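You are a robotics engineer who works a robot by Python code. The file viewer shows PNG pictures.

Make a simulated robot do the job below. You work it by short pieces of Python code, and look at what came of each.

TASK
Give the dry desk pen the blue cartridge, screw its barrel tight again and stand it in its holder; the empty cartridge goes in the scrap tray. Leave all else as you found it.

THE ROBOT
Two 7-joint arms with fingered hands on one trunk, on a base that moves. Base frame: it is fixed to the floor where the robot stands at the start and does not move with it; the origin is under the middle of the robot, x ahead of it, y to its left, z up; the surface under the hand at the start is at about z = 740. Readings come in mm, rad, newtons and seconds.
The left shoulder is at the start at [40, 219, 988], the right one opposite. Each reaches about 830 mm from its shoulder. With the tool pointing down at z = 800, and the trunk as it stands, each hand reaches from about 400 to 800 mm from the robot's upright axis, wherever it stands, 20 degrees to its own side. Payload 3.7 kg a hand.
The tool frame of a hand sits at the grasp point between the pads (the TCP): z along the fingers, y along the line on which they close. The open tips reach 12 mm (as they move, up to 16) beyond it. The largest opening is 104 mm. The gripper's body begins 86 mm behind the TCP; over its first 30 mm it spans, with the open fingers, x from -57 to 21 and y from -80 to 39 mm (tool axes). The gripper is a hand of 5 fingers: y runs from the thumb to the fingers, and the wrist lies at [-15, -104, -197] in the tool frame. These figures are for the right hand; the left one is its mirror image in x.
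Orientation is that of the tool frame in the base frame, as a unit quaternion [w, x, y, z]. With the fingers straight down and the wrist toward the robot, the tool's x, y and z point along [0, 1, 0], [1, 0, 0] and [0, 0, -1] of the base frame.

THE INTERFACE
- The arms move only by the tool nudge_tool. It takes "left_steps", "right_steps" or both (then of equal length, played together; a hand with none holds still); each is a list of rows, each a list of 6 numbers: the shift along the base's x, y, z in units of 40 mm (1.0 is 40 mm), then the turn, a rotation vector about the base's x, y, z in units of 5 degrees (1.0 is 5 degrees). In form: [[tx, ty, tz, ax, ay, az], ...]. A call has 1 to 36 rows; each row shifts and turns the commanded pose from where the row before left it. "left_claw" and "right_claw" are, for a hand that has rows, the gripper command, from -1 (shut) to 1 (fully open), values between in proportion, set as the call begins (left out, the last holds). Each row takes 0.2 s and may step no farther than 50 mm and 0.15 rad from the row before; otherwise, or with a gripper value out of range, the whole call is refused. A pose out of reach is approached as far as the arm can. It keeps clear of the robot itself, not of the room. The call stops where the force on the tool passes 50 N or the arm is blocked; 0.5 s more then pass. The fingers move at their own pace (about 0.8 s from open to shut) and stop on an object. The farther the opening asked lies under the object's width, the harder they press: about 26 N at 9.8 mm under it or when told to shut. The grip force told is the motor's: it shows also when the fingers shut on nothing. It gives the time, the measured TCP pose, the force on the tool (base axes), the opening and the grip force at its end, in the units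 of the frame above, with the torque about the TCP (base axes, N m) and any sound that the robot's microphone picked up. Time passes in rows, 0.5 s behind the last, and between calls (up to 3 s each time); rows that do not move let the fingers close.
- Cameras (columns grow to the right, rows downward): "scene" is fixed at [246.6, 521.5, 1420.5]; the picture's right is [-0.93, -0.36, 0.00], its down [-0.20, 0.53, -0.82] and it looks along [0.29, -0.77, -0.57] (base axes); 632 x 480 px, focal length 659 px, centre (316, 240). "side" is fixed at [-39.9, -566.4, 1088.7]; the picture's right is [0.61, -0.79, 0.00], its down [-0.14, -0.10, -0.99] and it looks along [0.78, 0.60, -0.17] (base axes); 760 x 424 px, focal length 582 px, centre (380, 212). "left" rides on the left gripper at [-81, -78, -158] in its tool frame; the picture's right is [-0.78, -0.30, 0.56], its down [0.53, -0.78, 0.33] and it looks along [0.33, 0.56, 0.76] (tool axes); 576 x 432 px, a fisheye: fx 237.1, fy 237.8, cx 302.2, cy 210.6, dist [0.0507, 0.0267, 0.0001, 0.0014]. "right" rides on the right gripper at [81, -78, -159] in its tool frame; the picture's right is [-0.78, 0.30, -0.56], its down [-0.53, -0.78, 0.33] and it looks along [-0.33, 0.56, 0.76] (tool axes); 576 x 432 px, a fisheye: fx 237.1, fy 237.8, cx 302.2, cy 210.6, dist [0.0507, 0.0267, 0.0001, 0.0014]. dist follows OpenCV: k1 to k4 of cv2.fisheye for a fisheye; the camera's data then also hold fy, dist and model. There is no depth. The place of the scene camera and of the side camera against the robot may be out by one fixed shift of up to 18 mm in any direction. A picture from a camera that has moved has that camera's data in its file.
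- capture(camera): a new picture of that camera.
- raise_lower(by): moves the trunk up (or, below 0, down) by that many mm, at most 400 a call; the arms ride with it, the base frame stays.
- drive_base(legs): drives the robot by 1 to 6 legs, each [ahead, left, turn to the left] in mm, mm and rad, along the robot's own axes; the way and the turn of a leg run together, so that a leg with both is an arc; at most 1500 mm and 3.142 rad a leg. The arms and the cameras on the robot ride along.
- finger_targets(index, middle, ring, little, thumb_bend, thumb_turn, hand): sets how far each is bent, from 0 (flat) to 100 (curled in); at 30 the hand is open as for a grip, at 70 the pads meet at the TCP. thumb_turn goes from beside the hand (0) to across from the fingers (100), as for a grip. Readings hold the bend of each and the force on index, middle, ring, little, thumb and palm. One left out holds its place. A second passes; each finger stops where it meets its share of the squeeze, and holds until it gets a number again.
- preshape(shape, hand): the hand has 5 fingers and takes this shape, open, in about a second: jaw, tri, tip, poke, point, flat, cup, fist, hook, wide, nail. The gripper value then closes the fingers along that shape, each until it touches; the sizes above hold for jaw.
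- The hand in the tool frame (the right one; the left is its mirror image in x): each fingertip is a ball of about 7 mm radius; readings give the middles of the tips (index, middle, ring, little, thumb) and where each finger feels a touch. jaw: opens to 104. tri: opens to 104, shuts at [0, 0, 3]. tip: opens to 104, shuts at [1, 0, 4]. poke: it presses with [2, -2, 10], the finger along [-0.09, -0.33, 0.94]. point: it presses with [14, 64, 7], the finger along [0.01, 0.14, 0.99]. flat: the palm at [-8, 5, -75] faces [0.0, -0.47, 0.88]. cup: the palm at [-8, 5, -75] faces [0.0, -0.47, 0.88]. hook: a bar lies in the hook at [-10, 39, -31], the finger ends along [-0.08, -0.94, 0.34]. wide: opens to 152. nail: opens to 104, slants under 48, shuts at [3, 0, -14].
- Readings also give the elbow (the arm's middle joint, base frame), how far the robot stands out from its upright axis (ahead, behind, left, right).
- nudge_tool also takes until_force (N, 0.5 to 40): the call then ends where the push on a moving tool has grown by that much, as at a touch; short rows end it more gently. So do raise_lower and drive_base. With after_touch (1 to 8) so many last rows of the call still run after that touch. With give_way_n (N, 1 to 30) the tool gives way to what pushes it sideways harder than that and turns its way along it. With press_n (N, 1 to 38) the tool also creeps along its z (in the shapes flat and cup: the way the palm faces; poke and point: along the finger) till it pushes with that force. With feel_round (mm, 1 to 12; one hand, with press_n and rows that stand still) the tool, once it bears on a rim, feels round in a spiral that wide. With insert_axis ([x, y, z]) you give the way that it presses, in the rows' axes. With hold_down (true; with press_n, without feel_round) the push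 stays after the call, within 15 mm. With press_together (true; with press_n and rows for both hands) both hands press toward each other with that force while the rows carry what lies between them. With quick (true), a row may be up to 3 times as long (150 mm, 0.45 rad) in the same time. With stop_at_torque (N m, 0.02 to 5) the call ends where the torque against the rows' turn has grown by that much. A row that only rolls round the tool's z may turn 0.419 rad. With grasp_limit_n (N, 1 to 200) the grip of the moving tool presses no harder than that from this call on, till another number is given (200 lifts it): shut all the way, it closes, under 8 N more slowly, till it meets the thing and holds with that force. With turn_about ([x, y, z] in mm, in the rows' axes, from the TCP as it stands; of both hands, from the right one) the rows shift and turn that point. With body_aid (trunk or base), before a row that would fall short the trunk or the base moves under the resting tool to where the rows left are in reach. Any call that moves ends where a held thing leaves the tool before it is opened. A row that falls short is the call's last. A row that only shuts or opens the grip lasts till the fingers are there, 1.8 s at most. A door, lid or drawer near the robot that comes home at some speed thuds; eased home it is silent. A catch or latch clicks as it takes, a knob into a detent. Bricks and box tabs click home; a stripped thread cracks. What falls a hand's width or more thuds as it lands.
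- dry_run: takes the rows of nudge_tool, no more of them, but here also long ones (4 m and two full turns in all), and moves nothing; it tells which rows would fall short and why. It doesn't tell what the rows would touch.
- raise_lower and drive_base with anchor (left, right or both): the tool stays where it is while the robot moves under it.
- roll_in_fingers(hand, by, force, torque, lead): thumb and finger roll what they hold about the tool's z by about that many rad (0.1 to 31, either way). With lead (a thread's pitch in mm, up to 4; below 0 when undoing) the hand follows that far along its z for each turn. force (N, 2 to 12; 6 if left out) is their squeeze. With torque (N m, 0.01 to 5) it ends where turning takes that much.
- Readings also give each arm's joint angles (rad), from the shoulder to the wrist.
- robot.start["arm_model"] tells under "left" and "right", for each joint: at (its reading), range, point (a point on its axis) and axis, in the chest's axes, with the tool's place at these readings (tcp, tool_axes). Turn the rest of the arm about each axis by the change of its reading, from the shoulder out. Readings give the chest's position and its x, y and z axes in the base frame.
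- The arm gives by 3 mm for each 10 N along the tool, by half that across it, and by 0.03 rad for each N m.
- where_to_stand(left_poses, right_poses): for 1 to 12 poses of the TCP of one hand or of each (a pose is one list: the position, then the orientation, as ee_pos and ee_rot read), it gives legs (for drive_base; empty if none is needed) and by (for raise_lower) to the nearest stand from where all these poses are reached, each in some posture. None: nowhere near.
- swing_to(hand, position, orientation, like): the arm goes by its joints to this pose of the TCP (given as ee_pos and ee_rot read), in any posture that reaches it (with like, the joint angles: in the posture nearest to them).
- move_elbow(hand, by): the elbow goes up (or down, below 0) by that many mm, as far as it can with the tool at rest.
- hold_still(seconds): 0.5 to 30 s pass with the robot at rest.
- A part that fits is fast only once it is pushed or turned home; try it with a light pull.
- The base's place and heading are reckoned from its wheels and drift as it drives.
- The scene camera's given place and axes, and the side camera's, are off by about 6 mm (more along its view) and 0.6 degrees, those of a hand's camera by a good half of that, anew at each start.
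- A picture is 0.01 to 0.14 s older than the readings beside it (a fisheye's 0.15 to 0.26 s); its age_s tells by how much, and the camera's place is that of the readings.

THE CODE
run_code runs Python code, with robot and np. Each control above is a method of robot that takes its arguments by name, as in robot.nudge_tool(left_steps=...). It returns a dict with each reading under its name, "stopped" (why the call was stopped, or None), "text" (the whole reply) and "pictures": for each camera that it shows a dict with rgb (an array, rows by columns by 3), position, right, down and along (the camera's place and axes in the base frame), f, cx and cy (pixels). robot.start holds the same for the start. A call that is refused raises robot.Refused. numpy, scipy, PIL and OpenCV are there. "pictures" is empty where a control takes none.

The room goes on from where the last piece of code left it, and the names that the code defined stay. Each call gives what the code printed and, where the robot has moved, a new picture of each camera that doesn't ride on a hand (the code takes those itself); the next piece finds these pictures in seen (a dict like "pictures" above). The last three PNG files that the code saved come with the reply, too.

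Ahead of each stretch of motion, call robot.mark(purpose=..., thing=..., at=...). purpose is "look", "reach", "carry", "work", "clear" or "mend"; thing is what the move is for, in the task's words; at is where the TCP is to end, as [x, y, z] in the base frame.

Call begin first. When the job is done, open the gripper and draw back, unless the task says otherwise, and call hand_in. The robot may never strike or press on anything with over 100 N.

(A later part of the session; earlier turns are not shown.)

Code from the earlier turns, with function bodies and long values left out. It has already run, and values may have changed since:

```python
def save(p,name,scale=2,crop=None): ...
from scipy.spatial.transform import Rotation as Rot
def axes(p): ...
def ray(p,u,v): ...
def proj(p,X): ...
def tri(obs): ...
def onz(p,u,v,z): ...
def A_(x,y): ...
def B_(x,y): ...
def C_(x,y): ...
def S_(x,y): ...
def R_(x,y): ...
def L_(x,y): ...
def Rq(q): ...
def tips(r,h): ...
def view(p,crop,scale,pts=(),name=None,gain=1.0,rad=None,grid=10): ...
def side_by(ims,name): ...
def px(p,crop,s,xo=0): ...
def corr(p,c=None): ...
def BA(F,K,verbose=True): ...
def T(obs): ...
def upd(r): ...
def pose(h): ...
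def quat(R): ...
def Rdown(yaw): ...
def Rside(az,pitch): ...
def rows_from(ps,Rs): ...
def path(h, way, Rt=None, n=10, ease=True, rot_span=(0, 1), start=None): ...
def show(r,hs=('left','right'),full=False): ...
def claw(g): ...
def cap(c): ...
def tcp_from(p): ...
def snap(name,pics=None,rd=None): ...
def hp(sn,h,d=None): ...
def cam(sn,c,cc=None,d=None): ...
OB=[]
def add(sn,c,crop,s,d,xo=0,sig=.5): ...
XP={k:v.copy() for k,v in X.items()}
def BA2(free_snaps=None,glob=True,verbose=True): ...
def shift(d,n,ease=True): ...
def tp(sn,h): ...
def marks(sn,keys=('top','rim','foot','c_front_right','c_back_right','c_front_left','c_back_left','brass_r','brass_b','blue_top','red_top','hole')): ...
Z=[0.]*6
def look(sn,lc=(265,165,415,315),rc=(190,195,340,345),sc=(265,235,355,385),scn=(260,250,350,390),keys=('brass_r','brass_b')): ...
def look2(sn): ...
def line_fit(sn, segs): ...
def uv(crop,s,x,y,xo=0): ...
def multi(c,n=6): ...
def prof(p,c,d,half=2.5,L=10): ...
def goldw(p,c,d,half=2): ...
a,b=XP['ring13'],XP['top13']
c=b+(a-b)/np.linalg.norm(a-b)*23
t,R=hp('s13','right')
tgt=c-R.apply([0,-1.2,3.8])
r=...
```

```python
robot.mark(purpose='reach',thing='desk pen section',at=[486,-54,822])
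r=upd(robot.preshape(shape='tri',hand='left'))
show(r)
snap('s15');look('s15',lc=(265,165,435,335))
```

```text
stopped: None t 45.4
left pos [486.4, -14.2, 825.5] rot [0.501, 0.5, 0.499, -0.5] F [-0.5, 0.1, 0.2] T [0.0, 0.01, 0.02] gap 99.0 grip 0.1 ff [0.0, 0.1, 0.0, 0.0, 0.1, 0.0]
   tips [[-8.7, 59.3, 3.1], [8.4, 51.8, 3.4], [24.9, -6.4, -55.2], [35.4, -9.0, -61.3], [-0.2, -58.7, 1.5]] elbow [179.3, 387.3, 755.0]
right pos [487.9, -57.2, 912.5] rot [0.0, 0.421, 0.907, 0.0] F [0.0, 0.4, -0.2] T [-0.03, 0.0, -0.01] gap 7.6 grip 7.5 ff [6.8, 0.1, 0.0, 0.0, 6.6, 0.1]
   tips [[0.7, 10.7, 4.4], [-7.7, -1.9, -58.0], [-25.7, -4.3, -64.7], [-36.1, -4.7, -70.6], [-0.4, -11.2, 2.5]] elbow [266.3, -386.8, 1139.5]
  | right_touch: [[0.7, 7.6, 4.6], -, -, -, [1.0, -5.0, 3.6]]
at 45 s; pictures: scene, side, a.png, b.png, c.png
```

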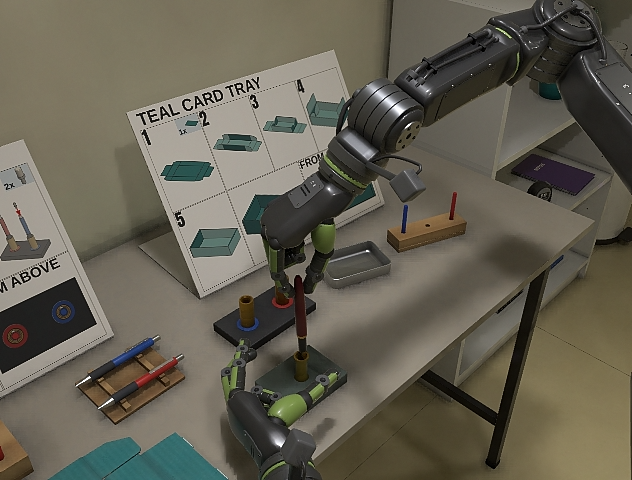

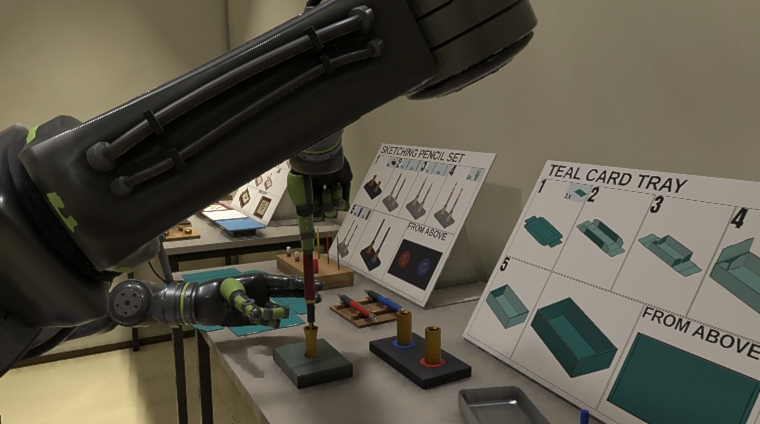

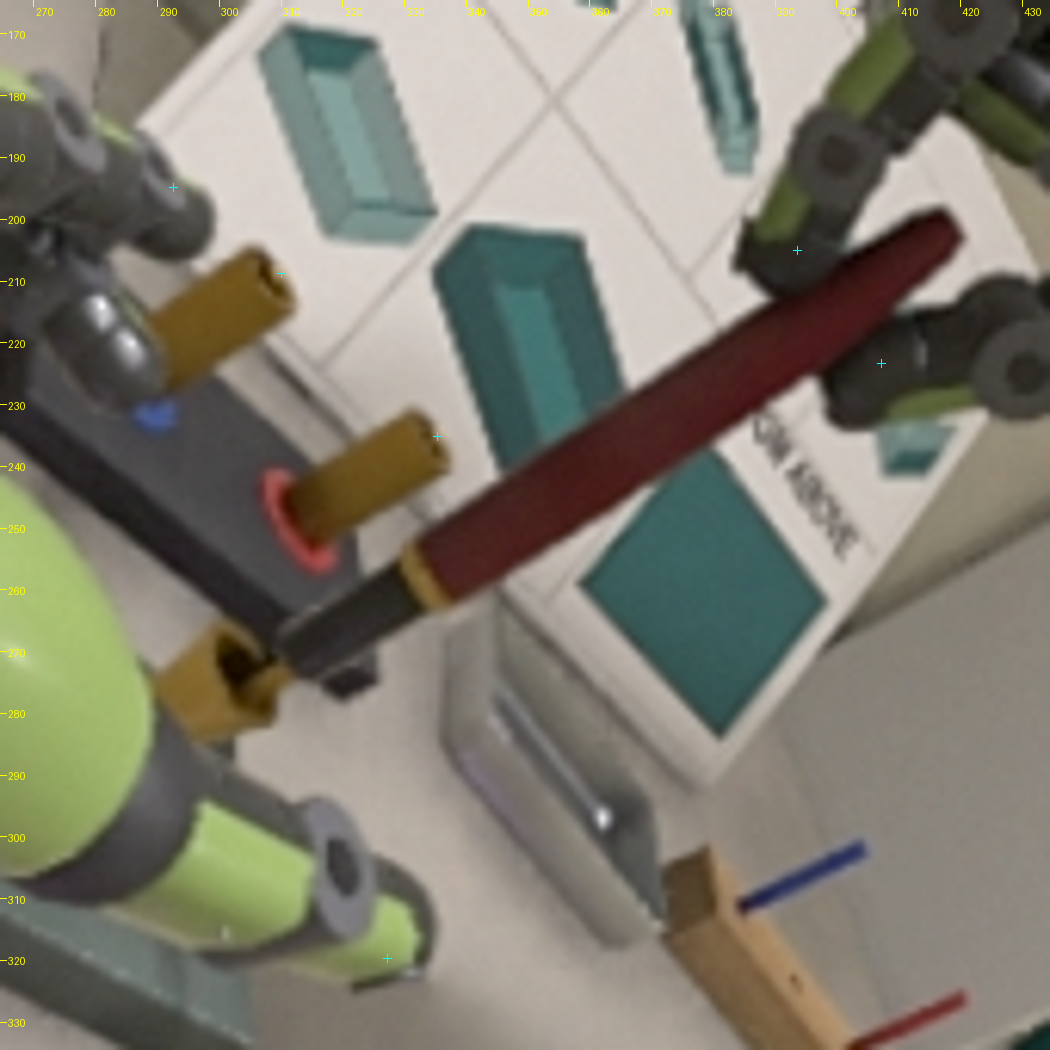

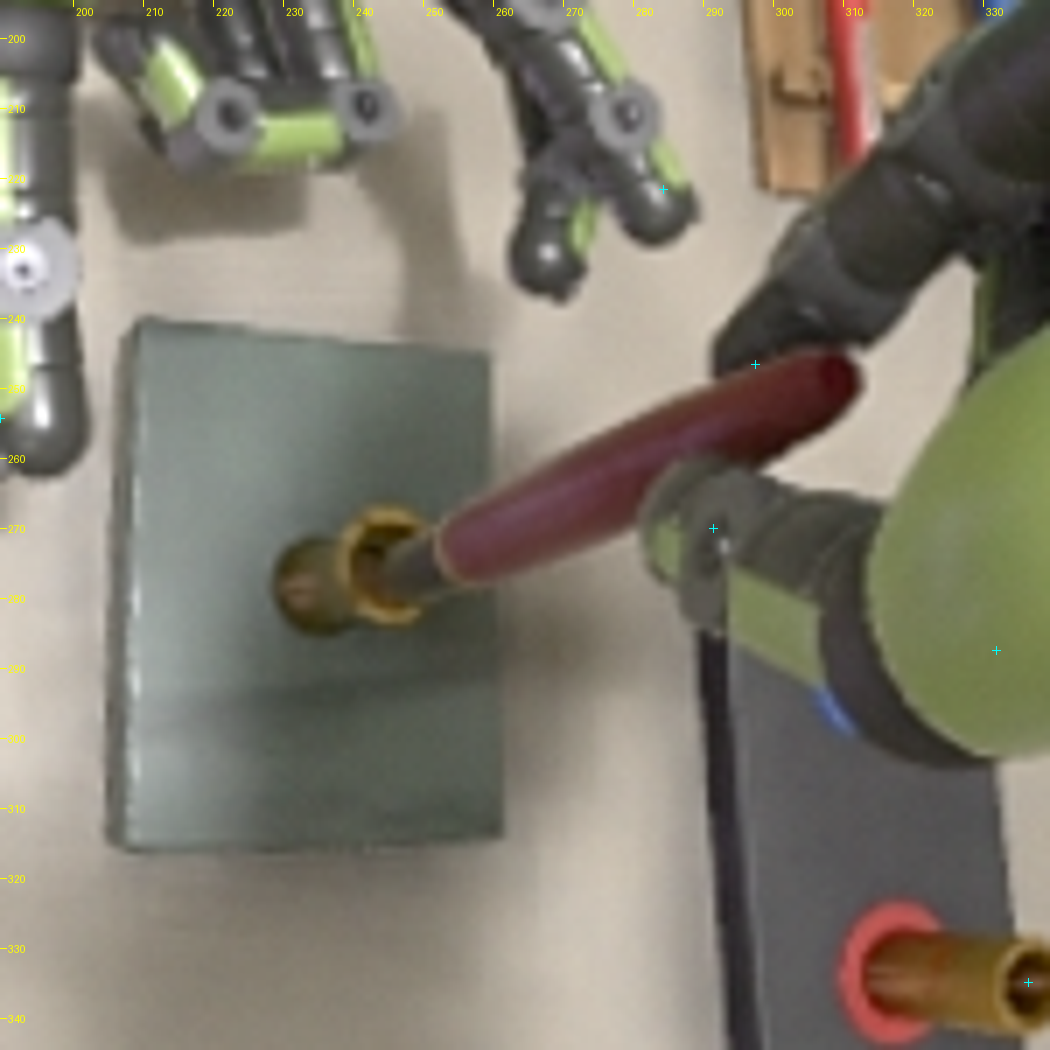

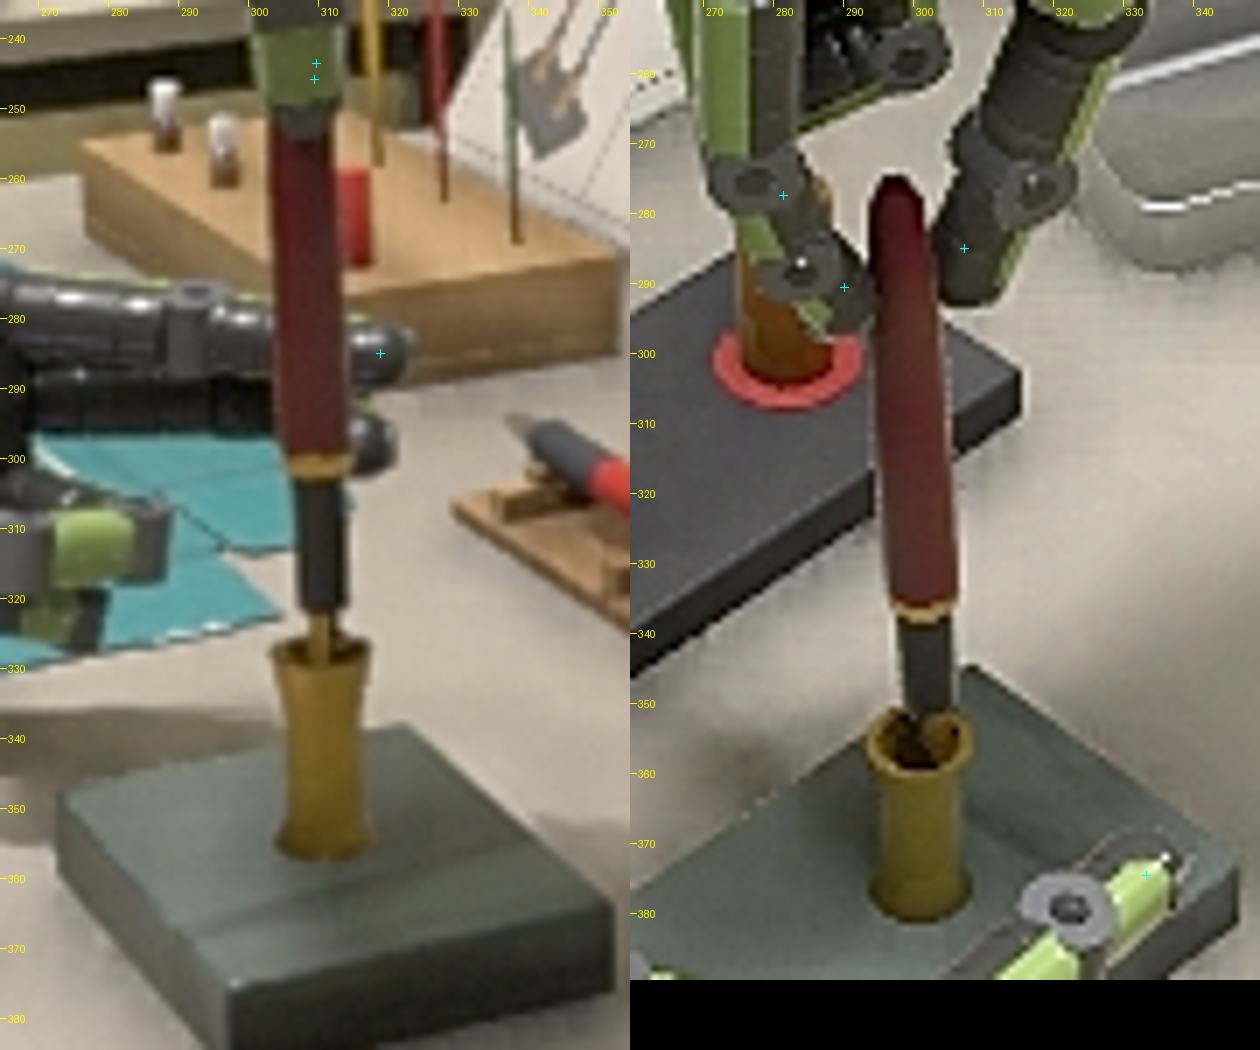

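```python
add('s15','left',(265,165,435,335),1050/170,{'brass_b':(274,277),'brass_r':(430,439),'ring_r':(299,520),'teal_c':(579,581),'blue_top':(862,850),'blue_bot':(741,908),'red_top':(963,998),'hole':(796,981),'Ri':(790,255),'Rt':(872,380),'Li':(172,219),'Lm':(120,370),'ring15':(430,574),'top15':(950,222),'sb15':(297,653),'rim15':(248,672)})
add('s15','right',(190,195),7,{'ring_r':(898,972),'brass_r':(1032,984),'cfr12':(130,848),'cbr12':(502,836),'top15':(836,378),'rim15':(385,565),'Li':(653,206),'Lm':(548,257),'Lt':(43,432),'Rt':(700,515)})
add('s15','side',(265,235),7,{'Rt':(305,92),'ring15':(317,464),'sb15':(324,608),'rim15':(322,651),'Li':(383,353),'Lm':(365,446),'cfr12':(236,992),'cbr12':(613,902)})
add('s15','scene',(260,250),7,{'Ri':(842,297),'Rt':(968,268),'ring15':(922,607),'top15':(896,189),'sb15':(929,708),'rim15':(920,739),'cbr12':(971,664),'Lt':(1145,866)},xo=630)
BA2(['s15'],glob=False)
for k in ['top15','ring15','sb15','rim15']: print(k,XP[k].round(1))
d=XP['top15']-XP['sb15'];print(d/np.linalg.norm(d),np.degrees(np.arctan2(d[:2],d[2])))
```

```text
s15 left [486.8 -15.6 825.4] d [ 0.4 -1.4 -0.1] [-0.18  0.   -0.06]
s15 right [487.3 -56.3 911.1] d [-0.6  0.9 -1.4] [-0.02 -0.3  -0.11]
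rms 1.98 big [(('s15', 'left', 'Rt'), [0.3, -1.7]), (('s15', 'left', 'Li'), [0.2, -5.2]), (('s15', 'left', 'Lm'), [-2.5, -14.0]), (('s15', 'right', 'Li'), [2.9, -1.1]), (('s15', 'right', 'Lm'), [6.6, -2.4]), (('s15', 'right', 'Lt'), [-4.6, -0.1]), (('s15', 'right', 'Rt'), [1.9, 1.9]), (('s15', 'scene', 'Rt'), [-0.3, -1.3]), (('s15', 'scene', 'ring15'), [0.0, -1.6])]
top15 [487.8 -53.2 928.9]
ring15 [485.  -57.1 834.6]
sb15 [484.8 -58.9 807.3]
rim15 [485.5 -57.5 798.6]
[0.02505295 0.04625774 0.99861533] [1.43711697 2.65215266]
at 45 s; pictures: none, as the robot has not moved
```

```python
OB[:]=[o for o in OB if not(o[0]=='s15' and o[2] in('Li','Lm','Lt'))]
BA2(['s15'],glob=False)
for k in ['top15','ring15','sb15','rim15']: print(k,XP[k].round(1))
d=XP['top15']-(XP['sb15']+XP['ring15'])/2;d/=np.linalg.norm(d)
def upright(d):
    ax=np.cross(d,[0,0,1]);return Rot.from_rotvec(ax/np.linalg.norm(ax)*np.arcsin(np.linalg.norm(ax)))
dR=upright(d);piv=(XP['sb15']+XP['ring15'])/2;HX=XP['rim15'][:2].copy()
t,R=hp('s15','right');t2=np.r_[HX,piv[2]]+dR.apply(t-piv)
rr=path('right',[t2],dR*R,n=6,start=(t,R))
tl_,Rl_=hp('s15','left');gl=np.r_[HX[0]+1,HX[1]+2.8,piv[2]-1.5]
rl=path('left',[gl],Rl_,n=6,start=(tl_,Rl_))
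print(np.degrees(dR.as_rotvec()),t2,gl)
r=upd(robot.nudge_tool(left_steps=rl,right_steps=rr,left_claw=claw(21)))
show(r)
snap('s16');look('s16',lc=(265,165,435,335))
```

```text
s15 left [486.4 -14.3 825.7] d [ 0.  -0.1  0.2] [-0.18 -0.07 -0.06]
s15 right [487.4 -56.4 911. ] d [-0.5  0.8 -1.5] [-0.08 -0.16 -0.04]
rms 0.54 big [(('s15', 'left', 'Rt'), [-0.0, -1.5]), (('s15', 'right', 'Rt'), [1.9, 1.9]), (('s15', 'scene', 'Rt'), [-0.3, -1.4]), (('s15', 'scene', 'ring15'), [-0.0, -1.5])]
top15 [487.7 -53.2 929.2]
ring15 [485.1 -57.1 834.5]
sb15 [484.8 -58.7 807.2]
rim15 [485.6 -57.6 798.3]
[ 2.47621415 -1.47537987  0.        ] [485.67145308 -59.95679339 911.05078198] [486.57273107 -54.77165107 819.3387666 ]
stopped: None t 47.2
left pos [488.1, -56.2, 819.7] rot [0.501, 0.5, 0.499, -0.5] F [0.9, 0.0, 0.7] T [0.0, -0.03, -0.04] gap 20.5 grip 0.1 ff [0.1, 0.1, 0.1, 0.1, 0.0, 0.1]
   tips [[-8.7, 17.0, 3.9], [8.5, 16.9, 4.3], [24.3, -6.2, -55.4], [35.5, -8.5, -61.5], [-0.2, -18.3, 2.9]] elbow [181.5, 343.6, 729.8]
right pos [484.7, -58.6, 912.4] rot [0.005, 0.421, 0.907, 0.025] F [-0.2, -0.4, -1.4] T [-0.02, -0.01, -0.02] gap 7.5 grip 7.6 ff [6.4, 0.0, 0.0, 0.1, 6.3, 0.0]
   tips [[0.7, 10.7, 4.4], [-7.7, -1.9, -58.0], [-25.7, -4.3, -64.7], [-36.1, -4.7, -70.6], [0.5, -11.0, 3.3]] elbow [258.1, -399.6, 1135.0]
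  | right_touch: [[2.0, 6.1, 4.2], -, -, -, [1.3, -5.2, 4.4]]
  | left joints allow a turn about the tool's z of: [6.283, -2.618]
  | right joints allow a turn about the tool's z of: [0.524, -0.873]
at 47 s; pictures: scene, side, a.png, b.png, c.png
```

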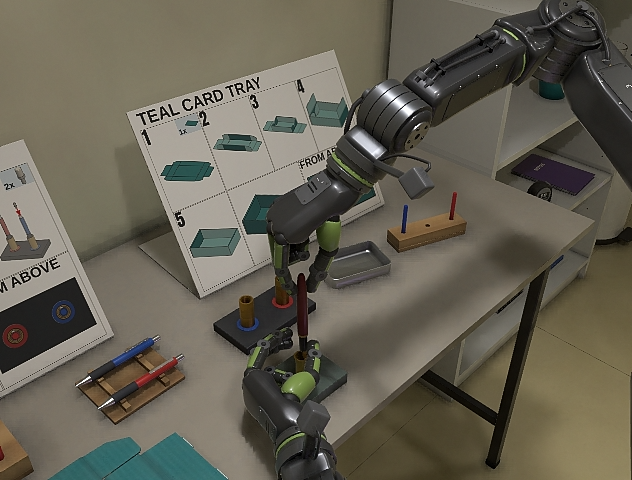

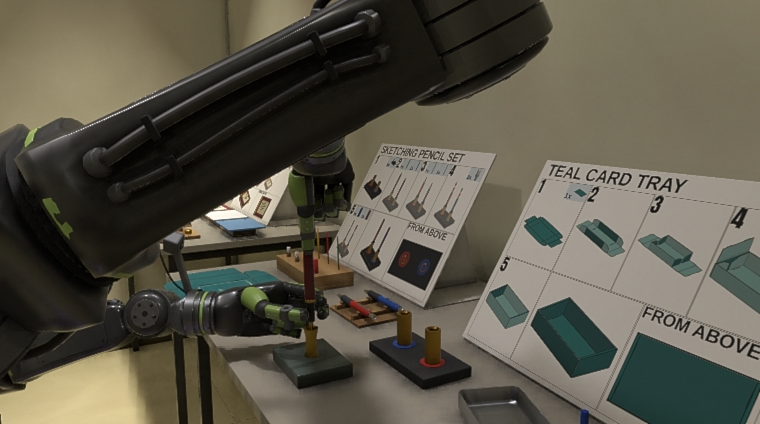

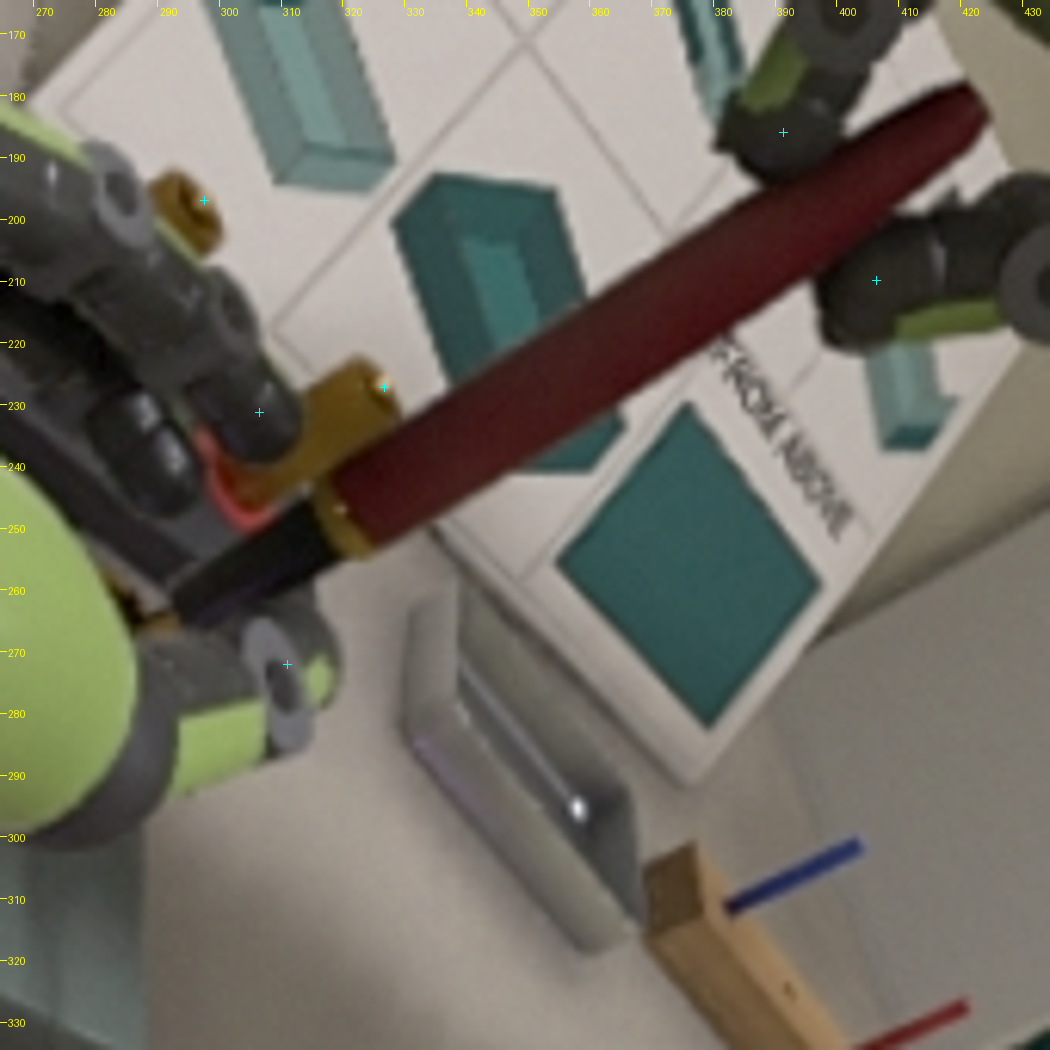

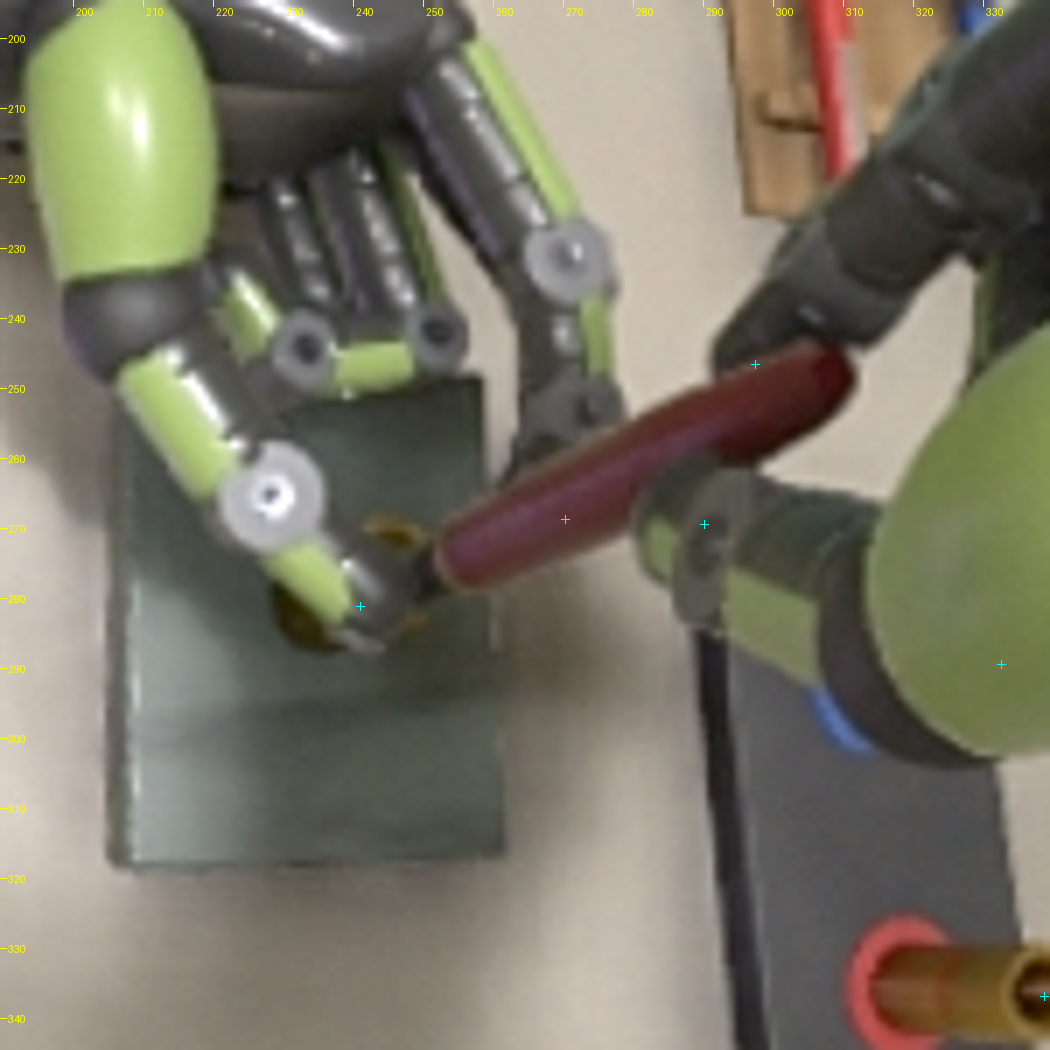

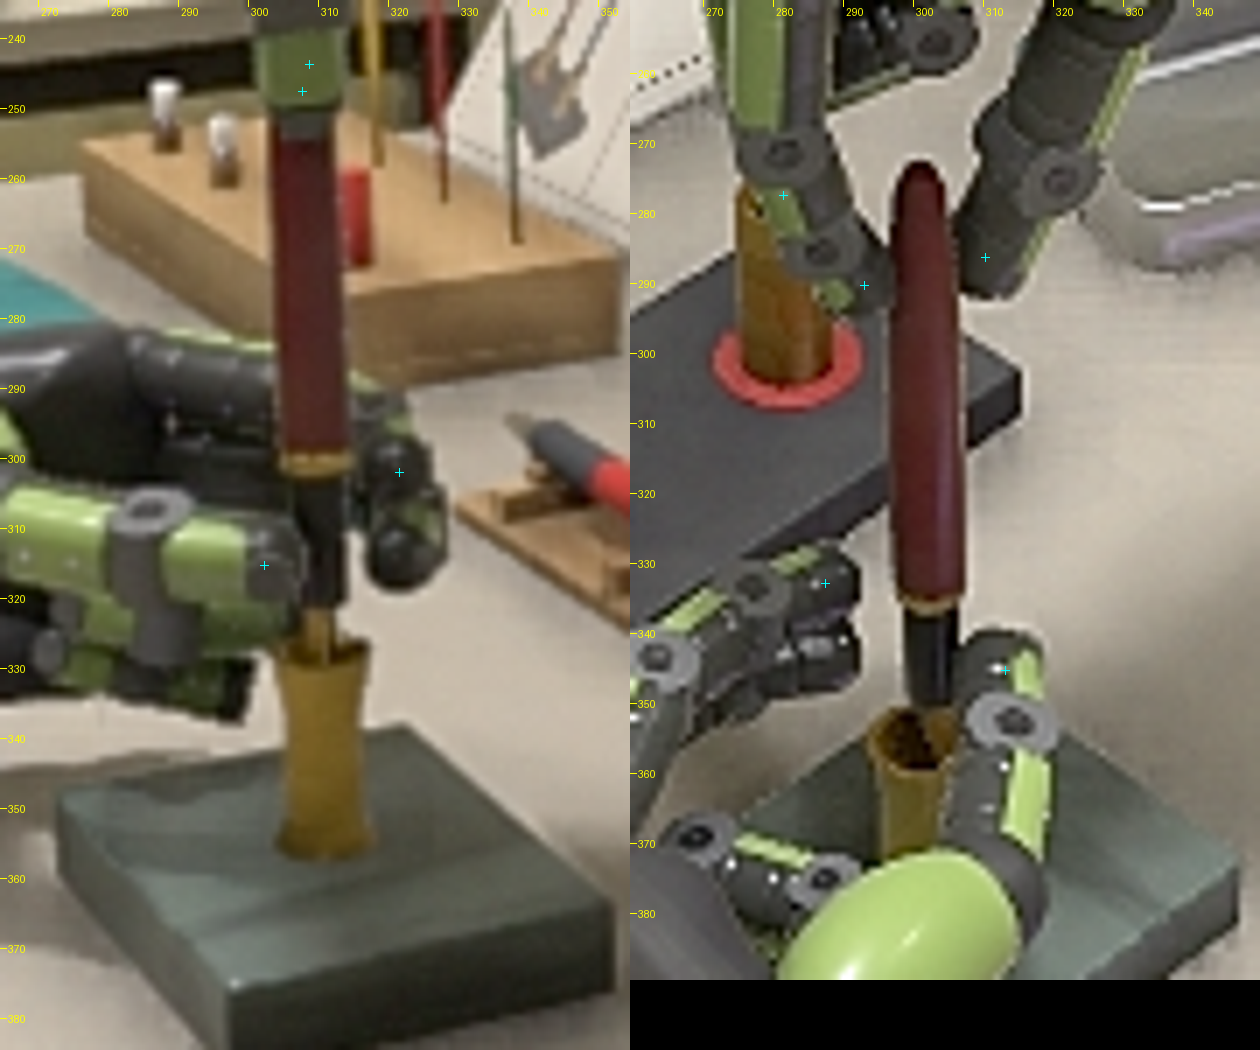

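```python
add('s16','left',(265,165,435,335),1050/170,{'brass_b':(197,211),'teal_c':(554,564),'blue_top':(858,848),'blue_bot':(729,909),'red_top':(965,1007),'hole':(790,991),'Ri':(783,130),'Rt':(872,294),'Li':(256,418),'Lm':(158,476),'ring16':(346,515),'top16':(972,104),'sb16':(187,602)})
add('s16','right',(190,195),7,{'ring_r':(906,987),'brass_r':(1043,992),'cfr12':(130,866),'cbr12':(506,857),'top16':(830,370),'Lt':(362,598)})
add('s16','side',(265,235),7,{'Rt':(305,92),'ring16':(315,462),'sb16':(321,603),'Li':(393,474),'Lm':(398,556),'Lt':(268,565)})
add('s16','scene',(260,250),7,{'Ri':(866,280),'Rt':(989,259),'ring16':(930,601),'top16':(920,174),'sb16':(933,698),'Lt':(997,668),'Li':(828,583),'Lm':(828,655)},xo=630)
BA2(['s16'],glob=False)
for k in ['top16','ring16','sb16']: print(k,XP[k].round(1))
t,R=hp('s16','left');print('in left tool: ring',R.inv().apply(XP['ring16']-t).round(1),'sb',R.inv().apply(XP['sb16']-t).round(1),'top',R.inv().apply(XP['top16']-t).round(1))
print(tp('s16','left')[[0,1,4]].round(1))
```

```text
s16 left [487.9 -55.7 820.2] d [-0.2  0.5  0.5] [-0.18 -0.13  0.02]
s16 right [484.4 -59.6 912.3] d [-0.3 -1.  -0.1] [-0.01  0.01 -0.03]
rms 0.55 big [(('s16', 'left', 'brass_b'), [0.7, -1.2]), (('s16', 'left', 'Ri'), [-0.2, 1.6]), (('s16', 'left', 'Lm'), [1.7, -0.4]), (('s16', 'scene', 'ring16'), [0.0, -1.6]), (('s16', 'scene', 'Lt'), [1.2, 0.3])]
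top16 [484.5 -56.3 930.1]
ring16 [483.8 -58.1 835.7]
sb16 [484.6 -58.8 808.6]
in left tool: ring [-15.5  -4.    2.4] sb [11.6 -3.4  3. ] top [-109.9   -2.9    1.2]
[[504.9 -59.6 829. ]
 [504.8 -60.1 811.8]
 [469.6 -58.6 820.4]]
at 47 s; pictures: none, as the robot has not moved
```

```python
robot.mark(purpose='work',thing='desk pen section',at=[485.5,-55.2,820])
r=upd(robot.nudge_tool(left_steps=shift([-2.4,0.5,-0.2],1)))
r=upd(robot.nudge_tool(left_steps=[Z,Z,Z,Z],left_claw=claw(2),grasp_limit_n=7.5))
show(r);print(r['left_bend'])
def look3(sn):
    m=marks(sn,())
    side_by([view(cam(sn,'left'),(270,205,360,295),7,m,gain=1.8),view(cam(sn,'right'),(215,215,325,305),7,m,gain=1.6)],'a.png')
    side_by([view(cam(sn,'side'),(275,240,345,340),9,m,gain=1.8),view(cam(sn,'scene'),(270,265,340,365),9,m,gain=1.8)],'b.png')
snap('s17');look3('s17')
```

```text
stopped: None t 50.0
left pos [485.5, -55.5, 819.7] rot [0.501, 0.5, 0.499, -0.5] F [1.0, 0.9, 0.8] T [0.0, -0.01, 0.0] gap 7.0 grip 6.8 ff [3.5, 3.2, 0.1, 0.1, 6.3, 0.0]
   tips [[-8.7, 9.5, 3.4], [8.7, 9.8, 4.1], [24.6, -5.9, -63.7], [36.2, -5.4, -68.7], [0.3, -11.0, 3.2]] elbow [179.3, 340.6, 730.3]
right pos [484.7, -59.0, 912.6] rot [0.006, 0.421, 0.907, 0.027] F [0.4, -0.1, 0.0] T [0.0, -0.02, 0.02] gap 7.9 grip 5.8 ff [5.4, 0.1, 0.0, 0.0, 5.5, 0.0]
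   tips [[0.7, 10.7, 4.4], [-7.1, -2.5, -57.7], [-24.9, -5.2, -64.6], [-36.8, -6.1, -70.4], [-0.3, -11.8, 3.6]] elbow [258.1, -399.6, 1135.0]
  | left_mean force: [0.05, 0.22, 0.01]
  | left_touch: [[-9.2, 4.5, 5.0], [7.5, 5.2, 5.4], -, -, [0.2, -6.1, 4.8]]
  | right_mean force: [-0.03, 0.0, 0.01]
  | right_touch: [[1.1, 6.1, 4.0], -, -, -, [2.2, -5.3, 4.1]]
  | left joints allow a turn about the tool's z of: [6.283, -2.618]
[68.0, 68.0, 100.0, 100.0, 67.0, 100.0]
at 50 s; pictures: scene, side, a.png, b.png
```

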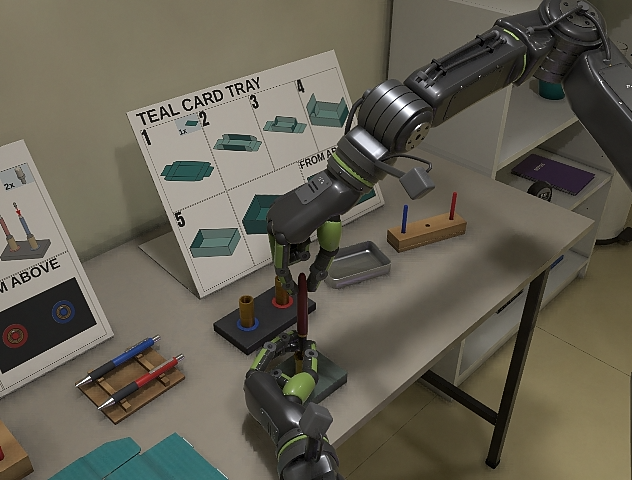

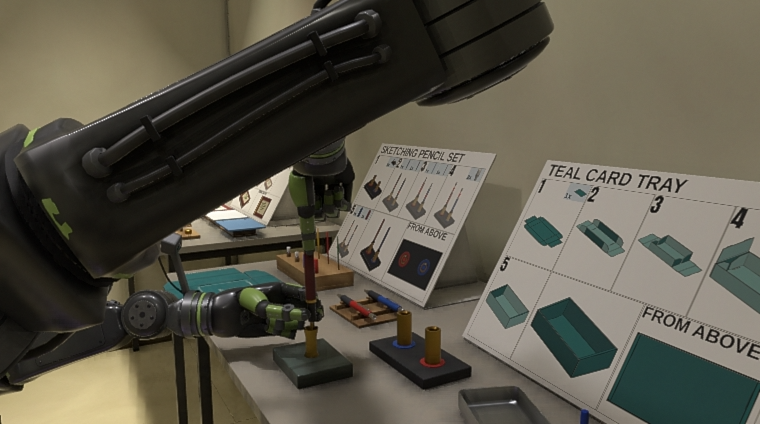

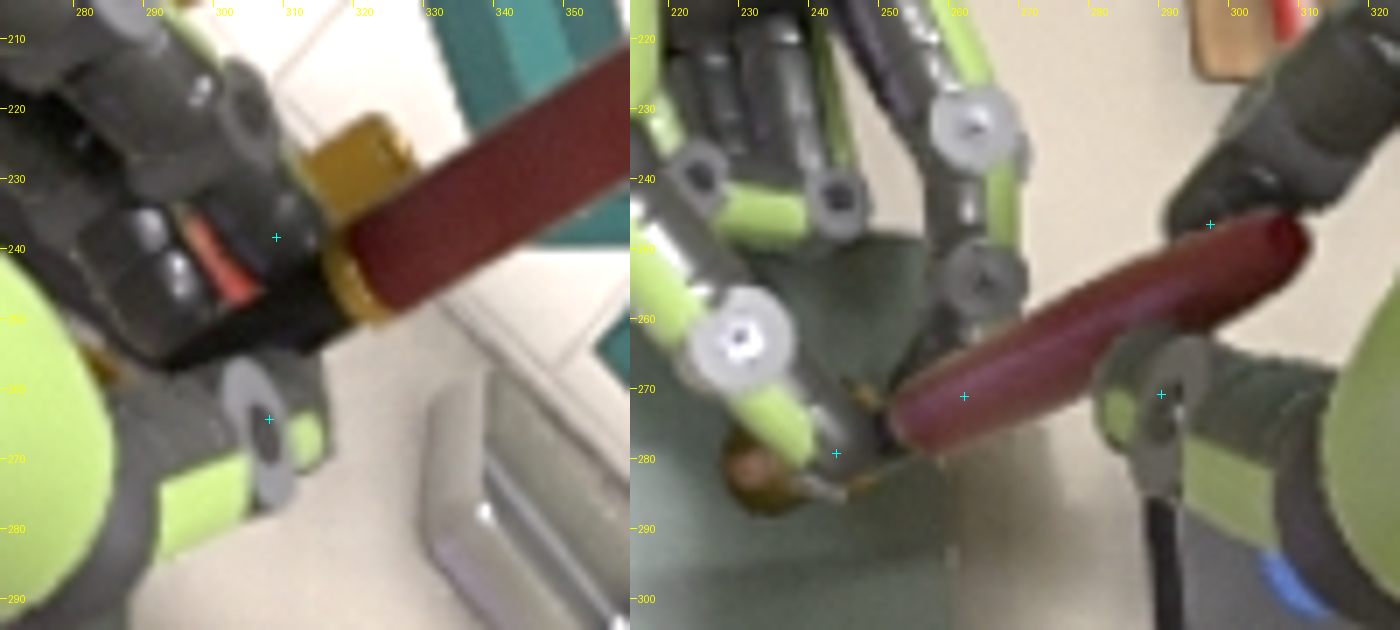

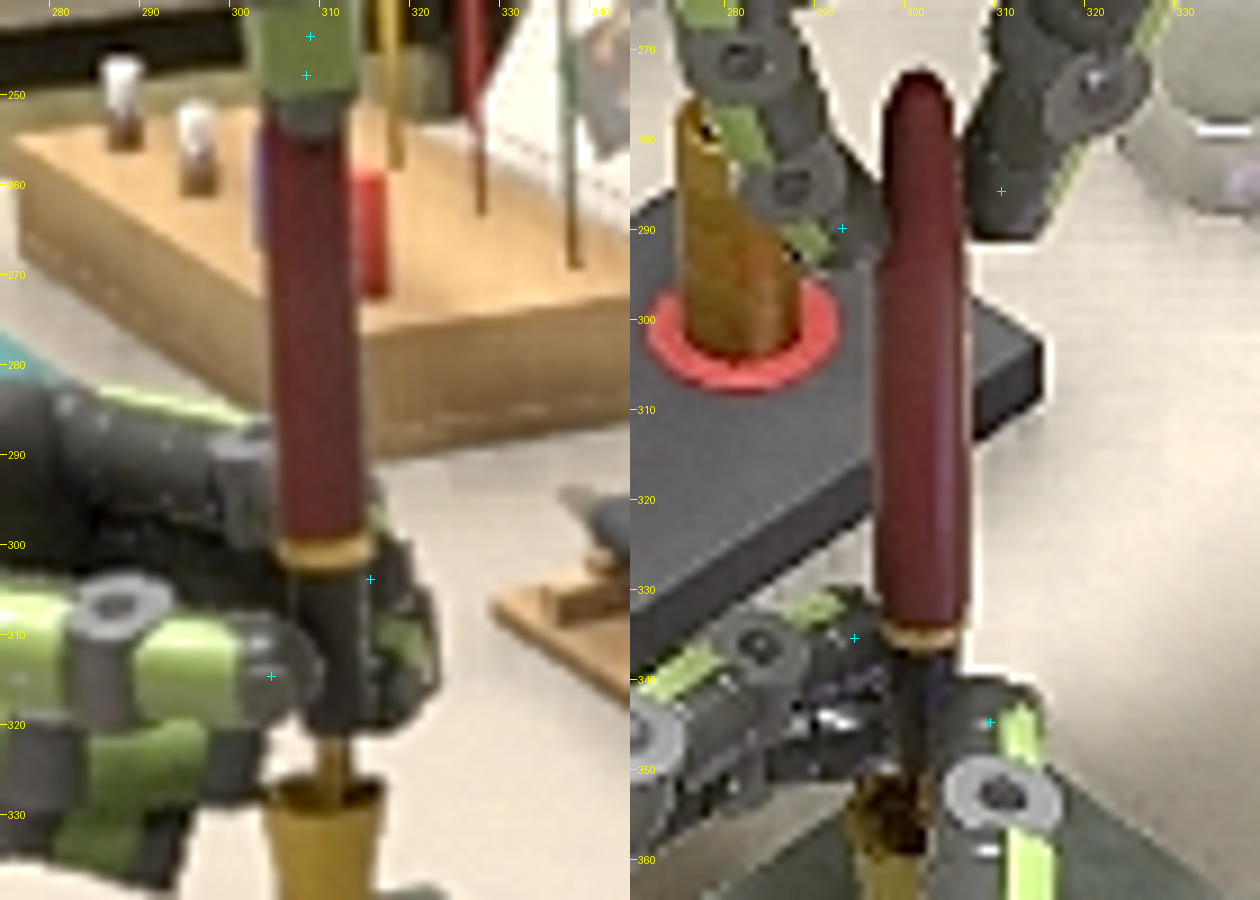

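```python
import re
def touches(r,h):
    for l in r['text'].split('\n'):
        if l.startswith(h+'_touch'):
            return eval(l.split(':',1)[1].replace('-,','None,').replace(', -]',', None]'))
TT=[]
for i in range(2):
    r=upd(robot.hold_still(seconds=0.5));TT.append([x for x in touches(r,'left') if x]);print(r['left_finger forces'],r['left_fingertips'][:2],r['left_fingertips'][4],r.get('left_mean force'))
print(np.round(TT,1))
```

```text
[3.4, 3.3, 0.0, 0.1, 6.2, 0.0] [[-8.7, 9.5, 3.4], [8.7, 9.8, 4.1]] [0.3, -11.0, 3.2] [0.16, -0.17, 0.26]
[3.5, 3.1, 0.0, 0.0, 6.2, 0.1] [[-8.7, 9.5, 3.4], [8.7, 9.8, 4.1]] [0.3, -11.0, 3.2] [0.09, 0.02, -0.1]
[[[-8.3  5.3  5.2]
  [ 7.6  4.9  5.6]
  [-0.4 -6.4  4.9]]

 [[-9.   4.7  5.1]
  [ 8.1  5.1  5.2]
  [-0.4 -5.5  4.9]]]
at 51 s; pictures: scene, side
```

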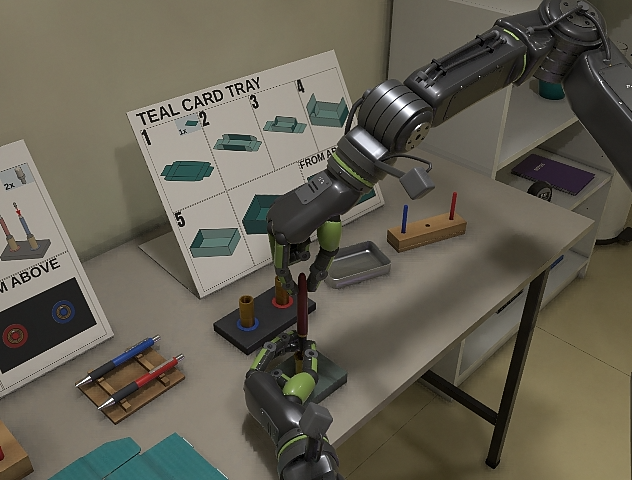

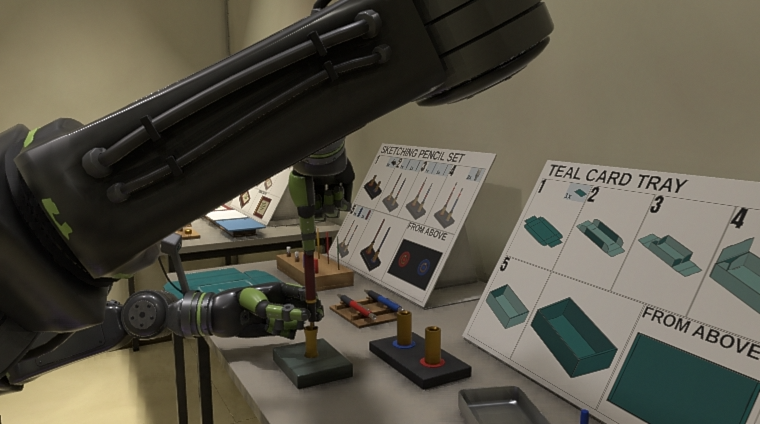

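```python
r=upd(robot.nudge_tool(left_steps=[Z]+shift([0,-2.0,0],1),left_claw=claw(17)))
show(r,('left',))
r=upd(robot.nudge_tool(left_steps=[Z,Z,Z,Z],left_claw=claw(2),grasp_limit_n=7.5))
show(r);print(r['left_bend'])
snap('s18');look3('s18')
```

```text
stopped: None t 52.6
left pos [485.8, -56.6, 818.5] rot [0.501, 0.5, 0.499, -0.5] F [-0.1, -0.4, 0.9] T [-0.01, -0.03, 0.01] gap 18.5 grip 0.1 ff [0.0, 0.1, 0.1, 0.0, 0.0, 0.0]
   tips [[-9.4, 15.4, 4.1], [8.8, 15.5, 3.3], [25.5, -5.6, -58.2], [37.3, -8.2, -63.4], [-1.2, -16.2, 2.6]] elbow [178.5, 340.6, 726.7]
  | right_touch: [[1.7, 5.7, 3.9], -, -, -, [2.5, -6.3, 3.7]]
  | left joints allow a turn about the tool's z of: [6.283, -2.618]
stopped: None t 54.2
left pos [485.1, -57.4, 818.9] rot [0.501, 0.5, 0.499, -0.5] F [-0.2, -0.8, -0.1] T [0.02, -0.04, 0.03] gap 5.8 grip 7.7 ff [2.9, 4.6, 0.1, 0.0, 7.5, 0.0]
   tips [[-8.3, 9.8, 3.8], [8.7, 9.1, 3.4], [24.5, -7.1, -62.0], [36.2, -7.4, -67.3], [-0.1, -11.5, 2.9]] elbow [178.5, 340.6, 726.7]
right pos [484.8, -58.9, 912.7] rot [0.006, 0.421, 0.907, 0.027] F [0.8, 0.6, 0.4] T [0.01, -0.03, -0.01] gap 5.8 grip 3.3 ff [3.3, 0.0, 0.0, 0.1, 2.8, 0.1]
   tips [[0.7, 10.7, 4.4], [-8.7, -2.6, -55.1], [-25.1, -6.0, -62.7], [-36.1, -7.0, -67.6], [-0.3, -11.8, 3.6]] elbow [258.1, -399.6, 1135.0]
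  | left_mean force: [0.07, 0.08, -0.05]
  | left_touch: [[-8.2, 3.4, 3.0], [8.7, 4.3, 4.1], -, -, [0.4, -5.5, 3.1]]
  | right_mean force: [0.38, 0.07, -0.14]
  | right_touch: [[2.0, 5.8, 4.0], -, -, -, [2.0, -6.2, 3.5]]
  | left joints allow a turn about the tool's z of: [6.283, -2.618]
[69.0, 68.0, 99.0, 100.0, 68.0, 100.0]
at 54 s; pictures: scene, side, a.png, b.png
```

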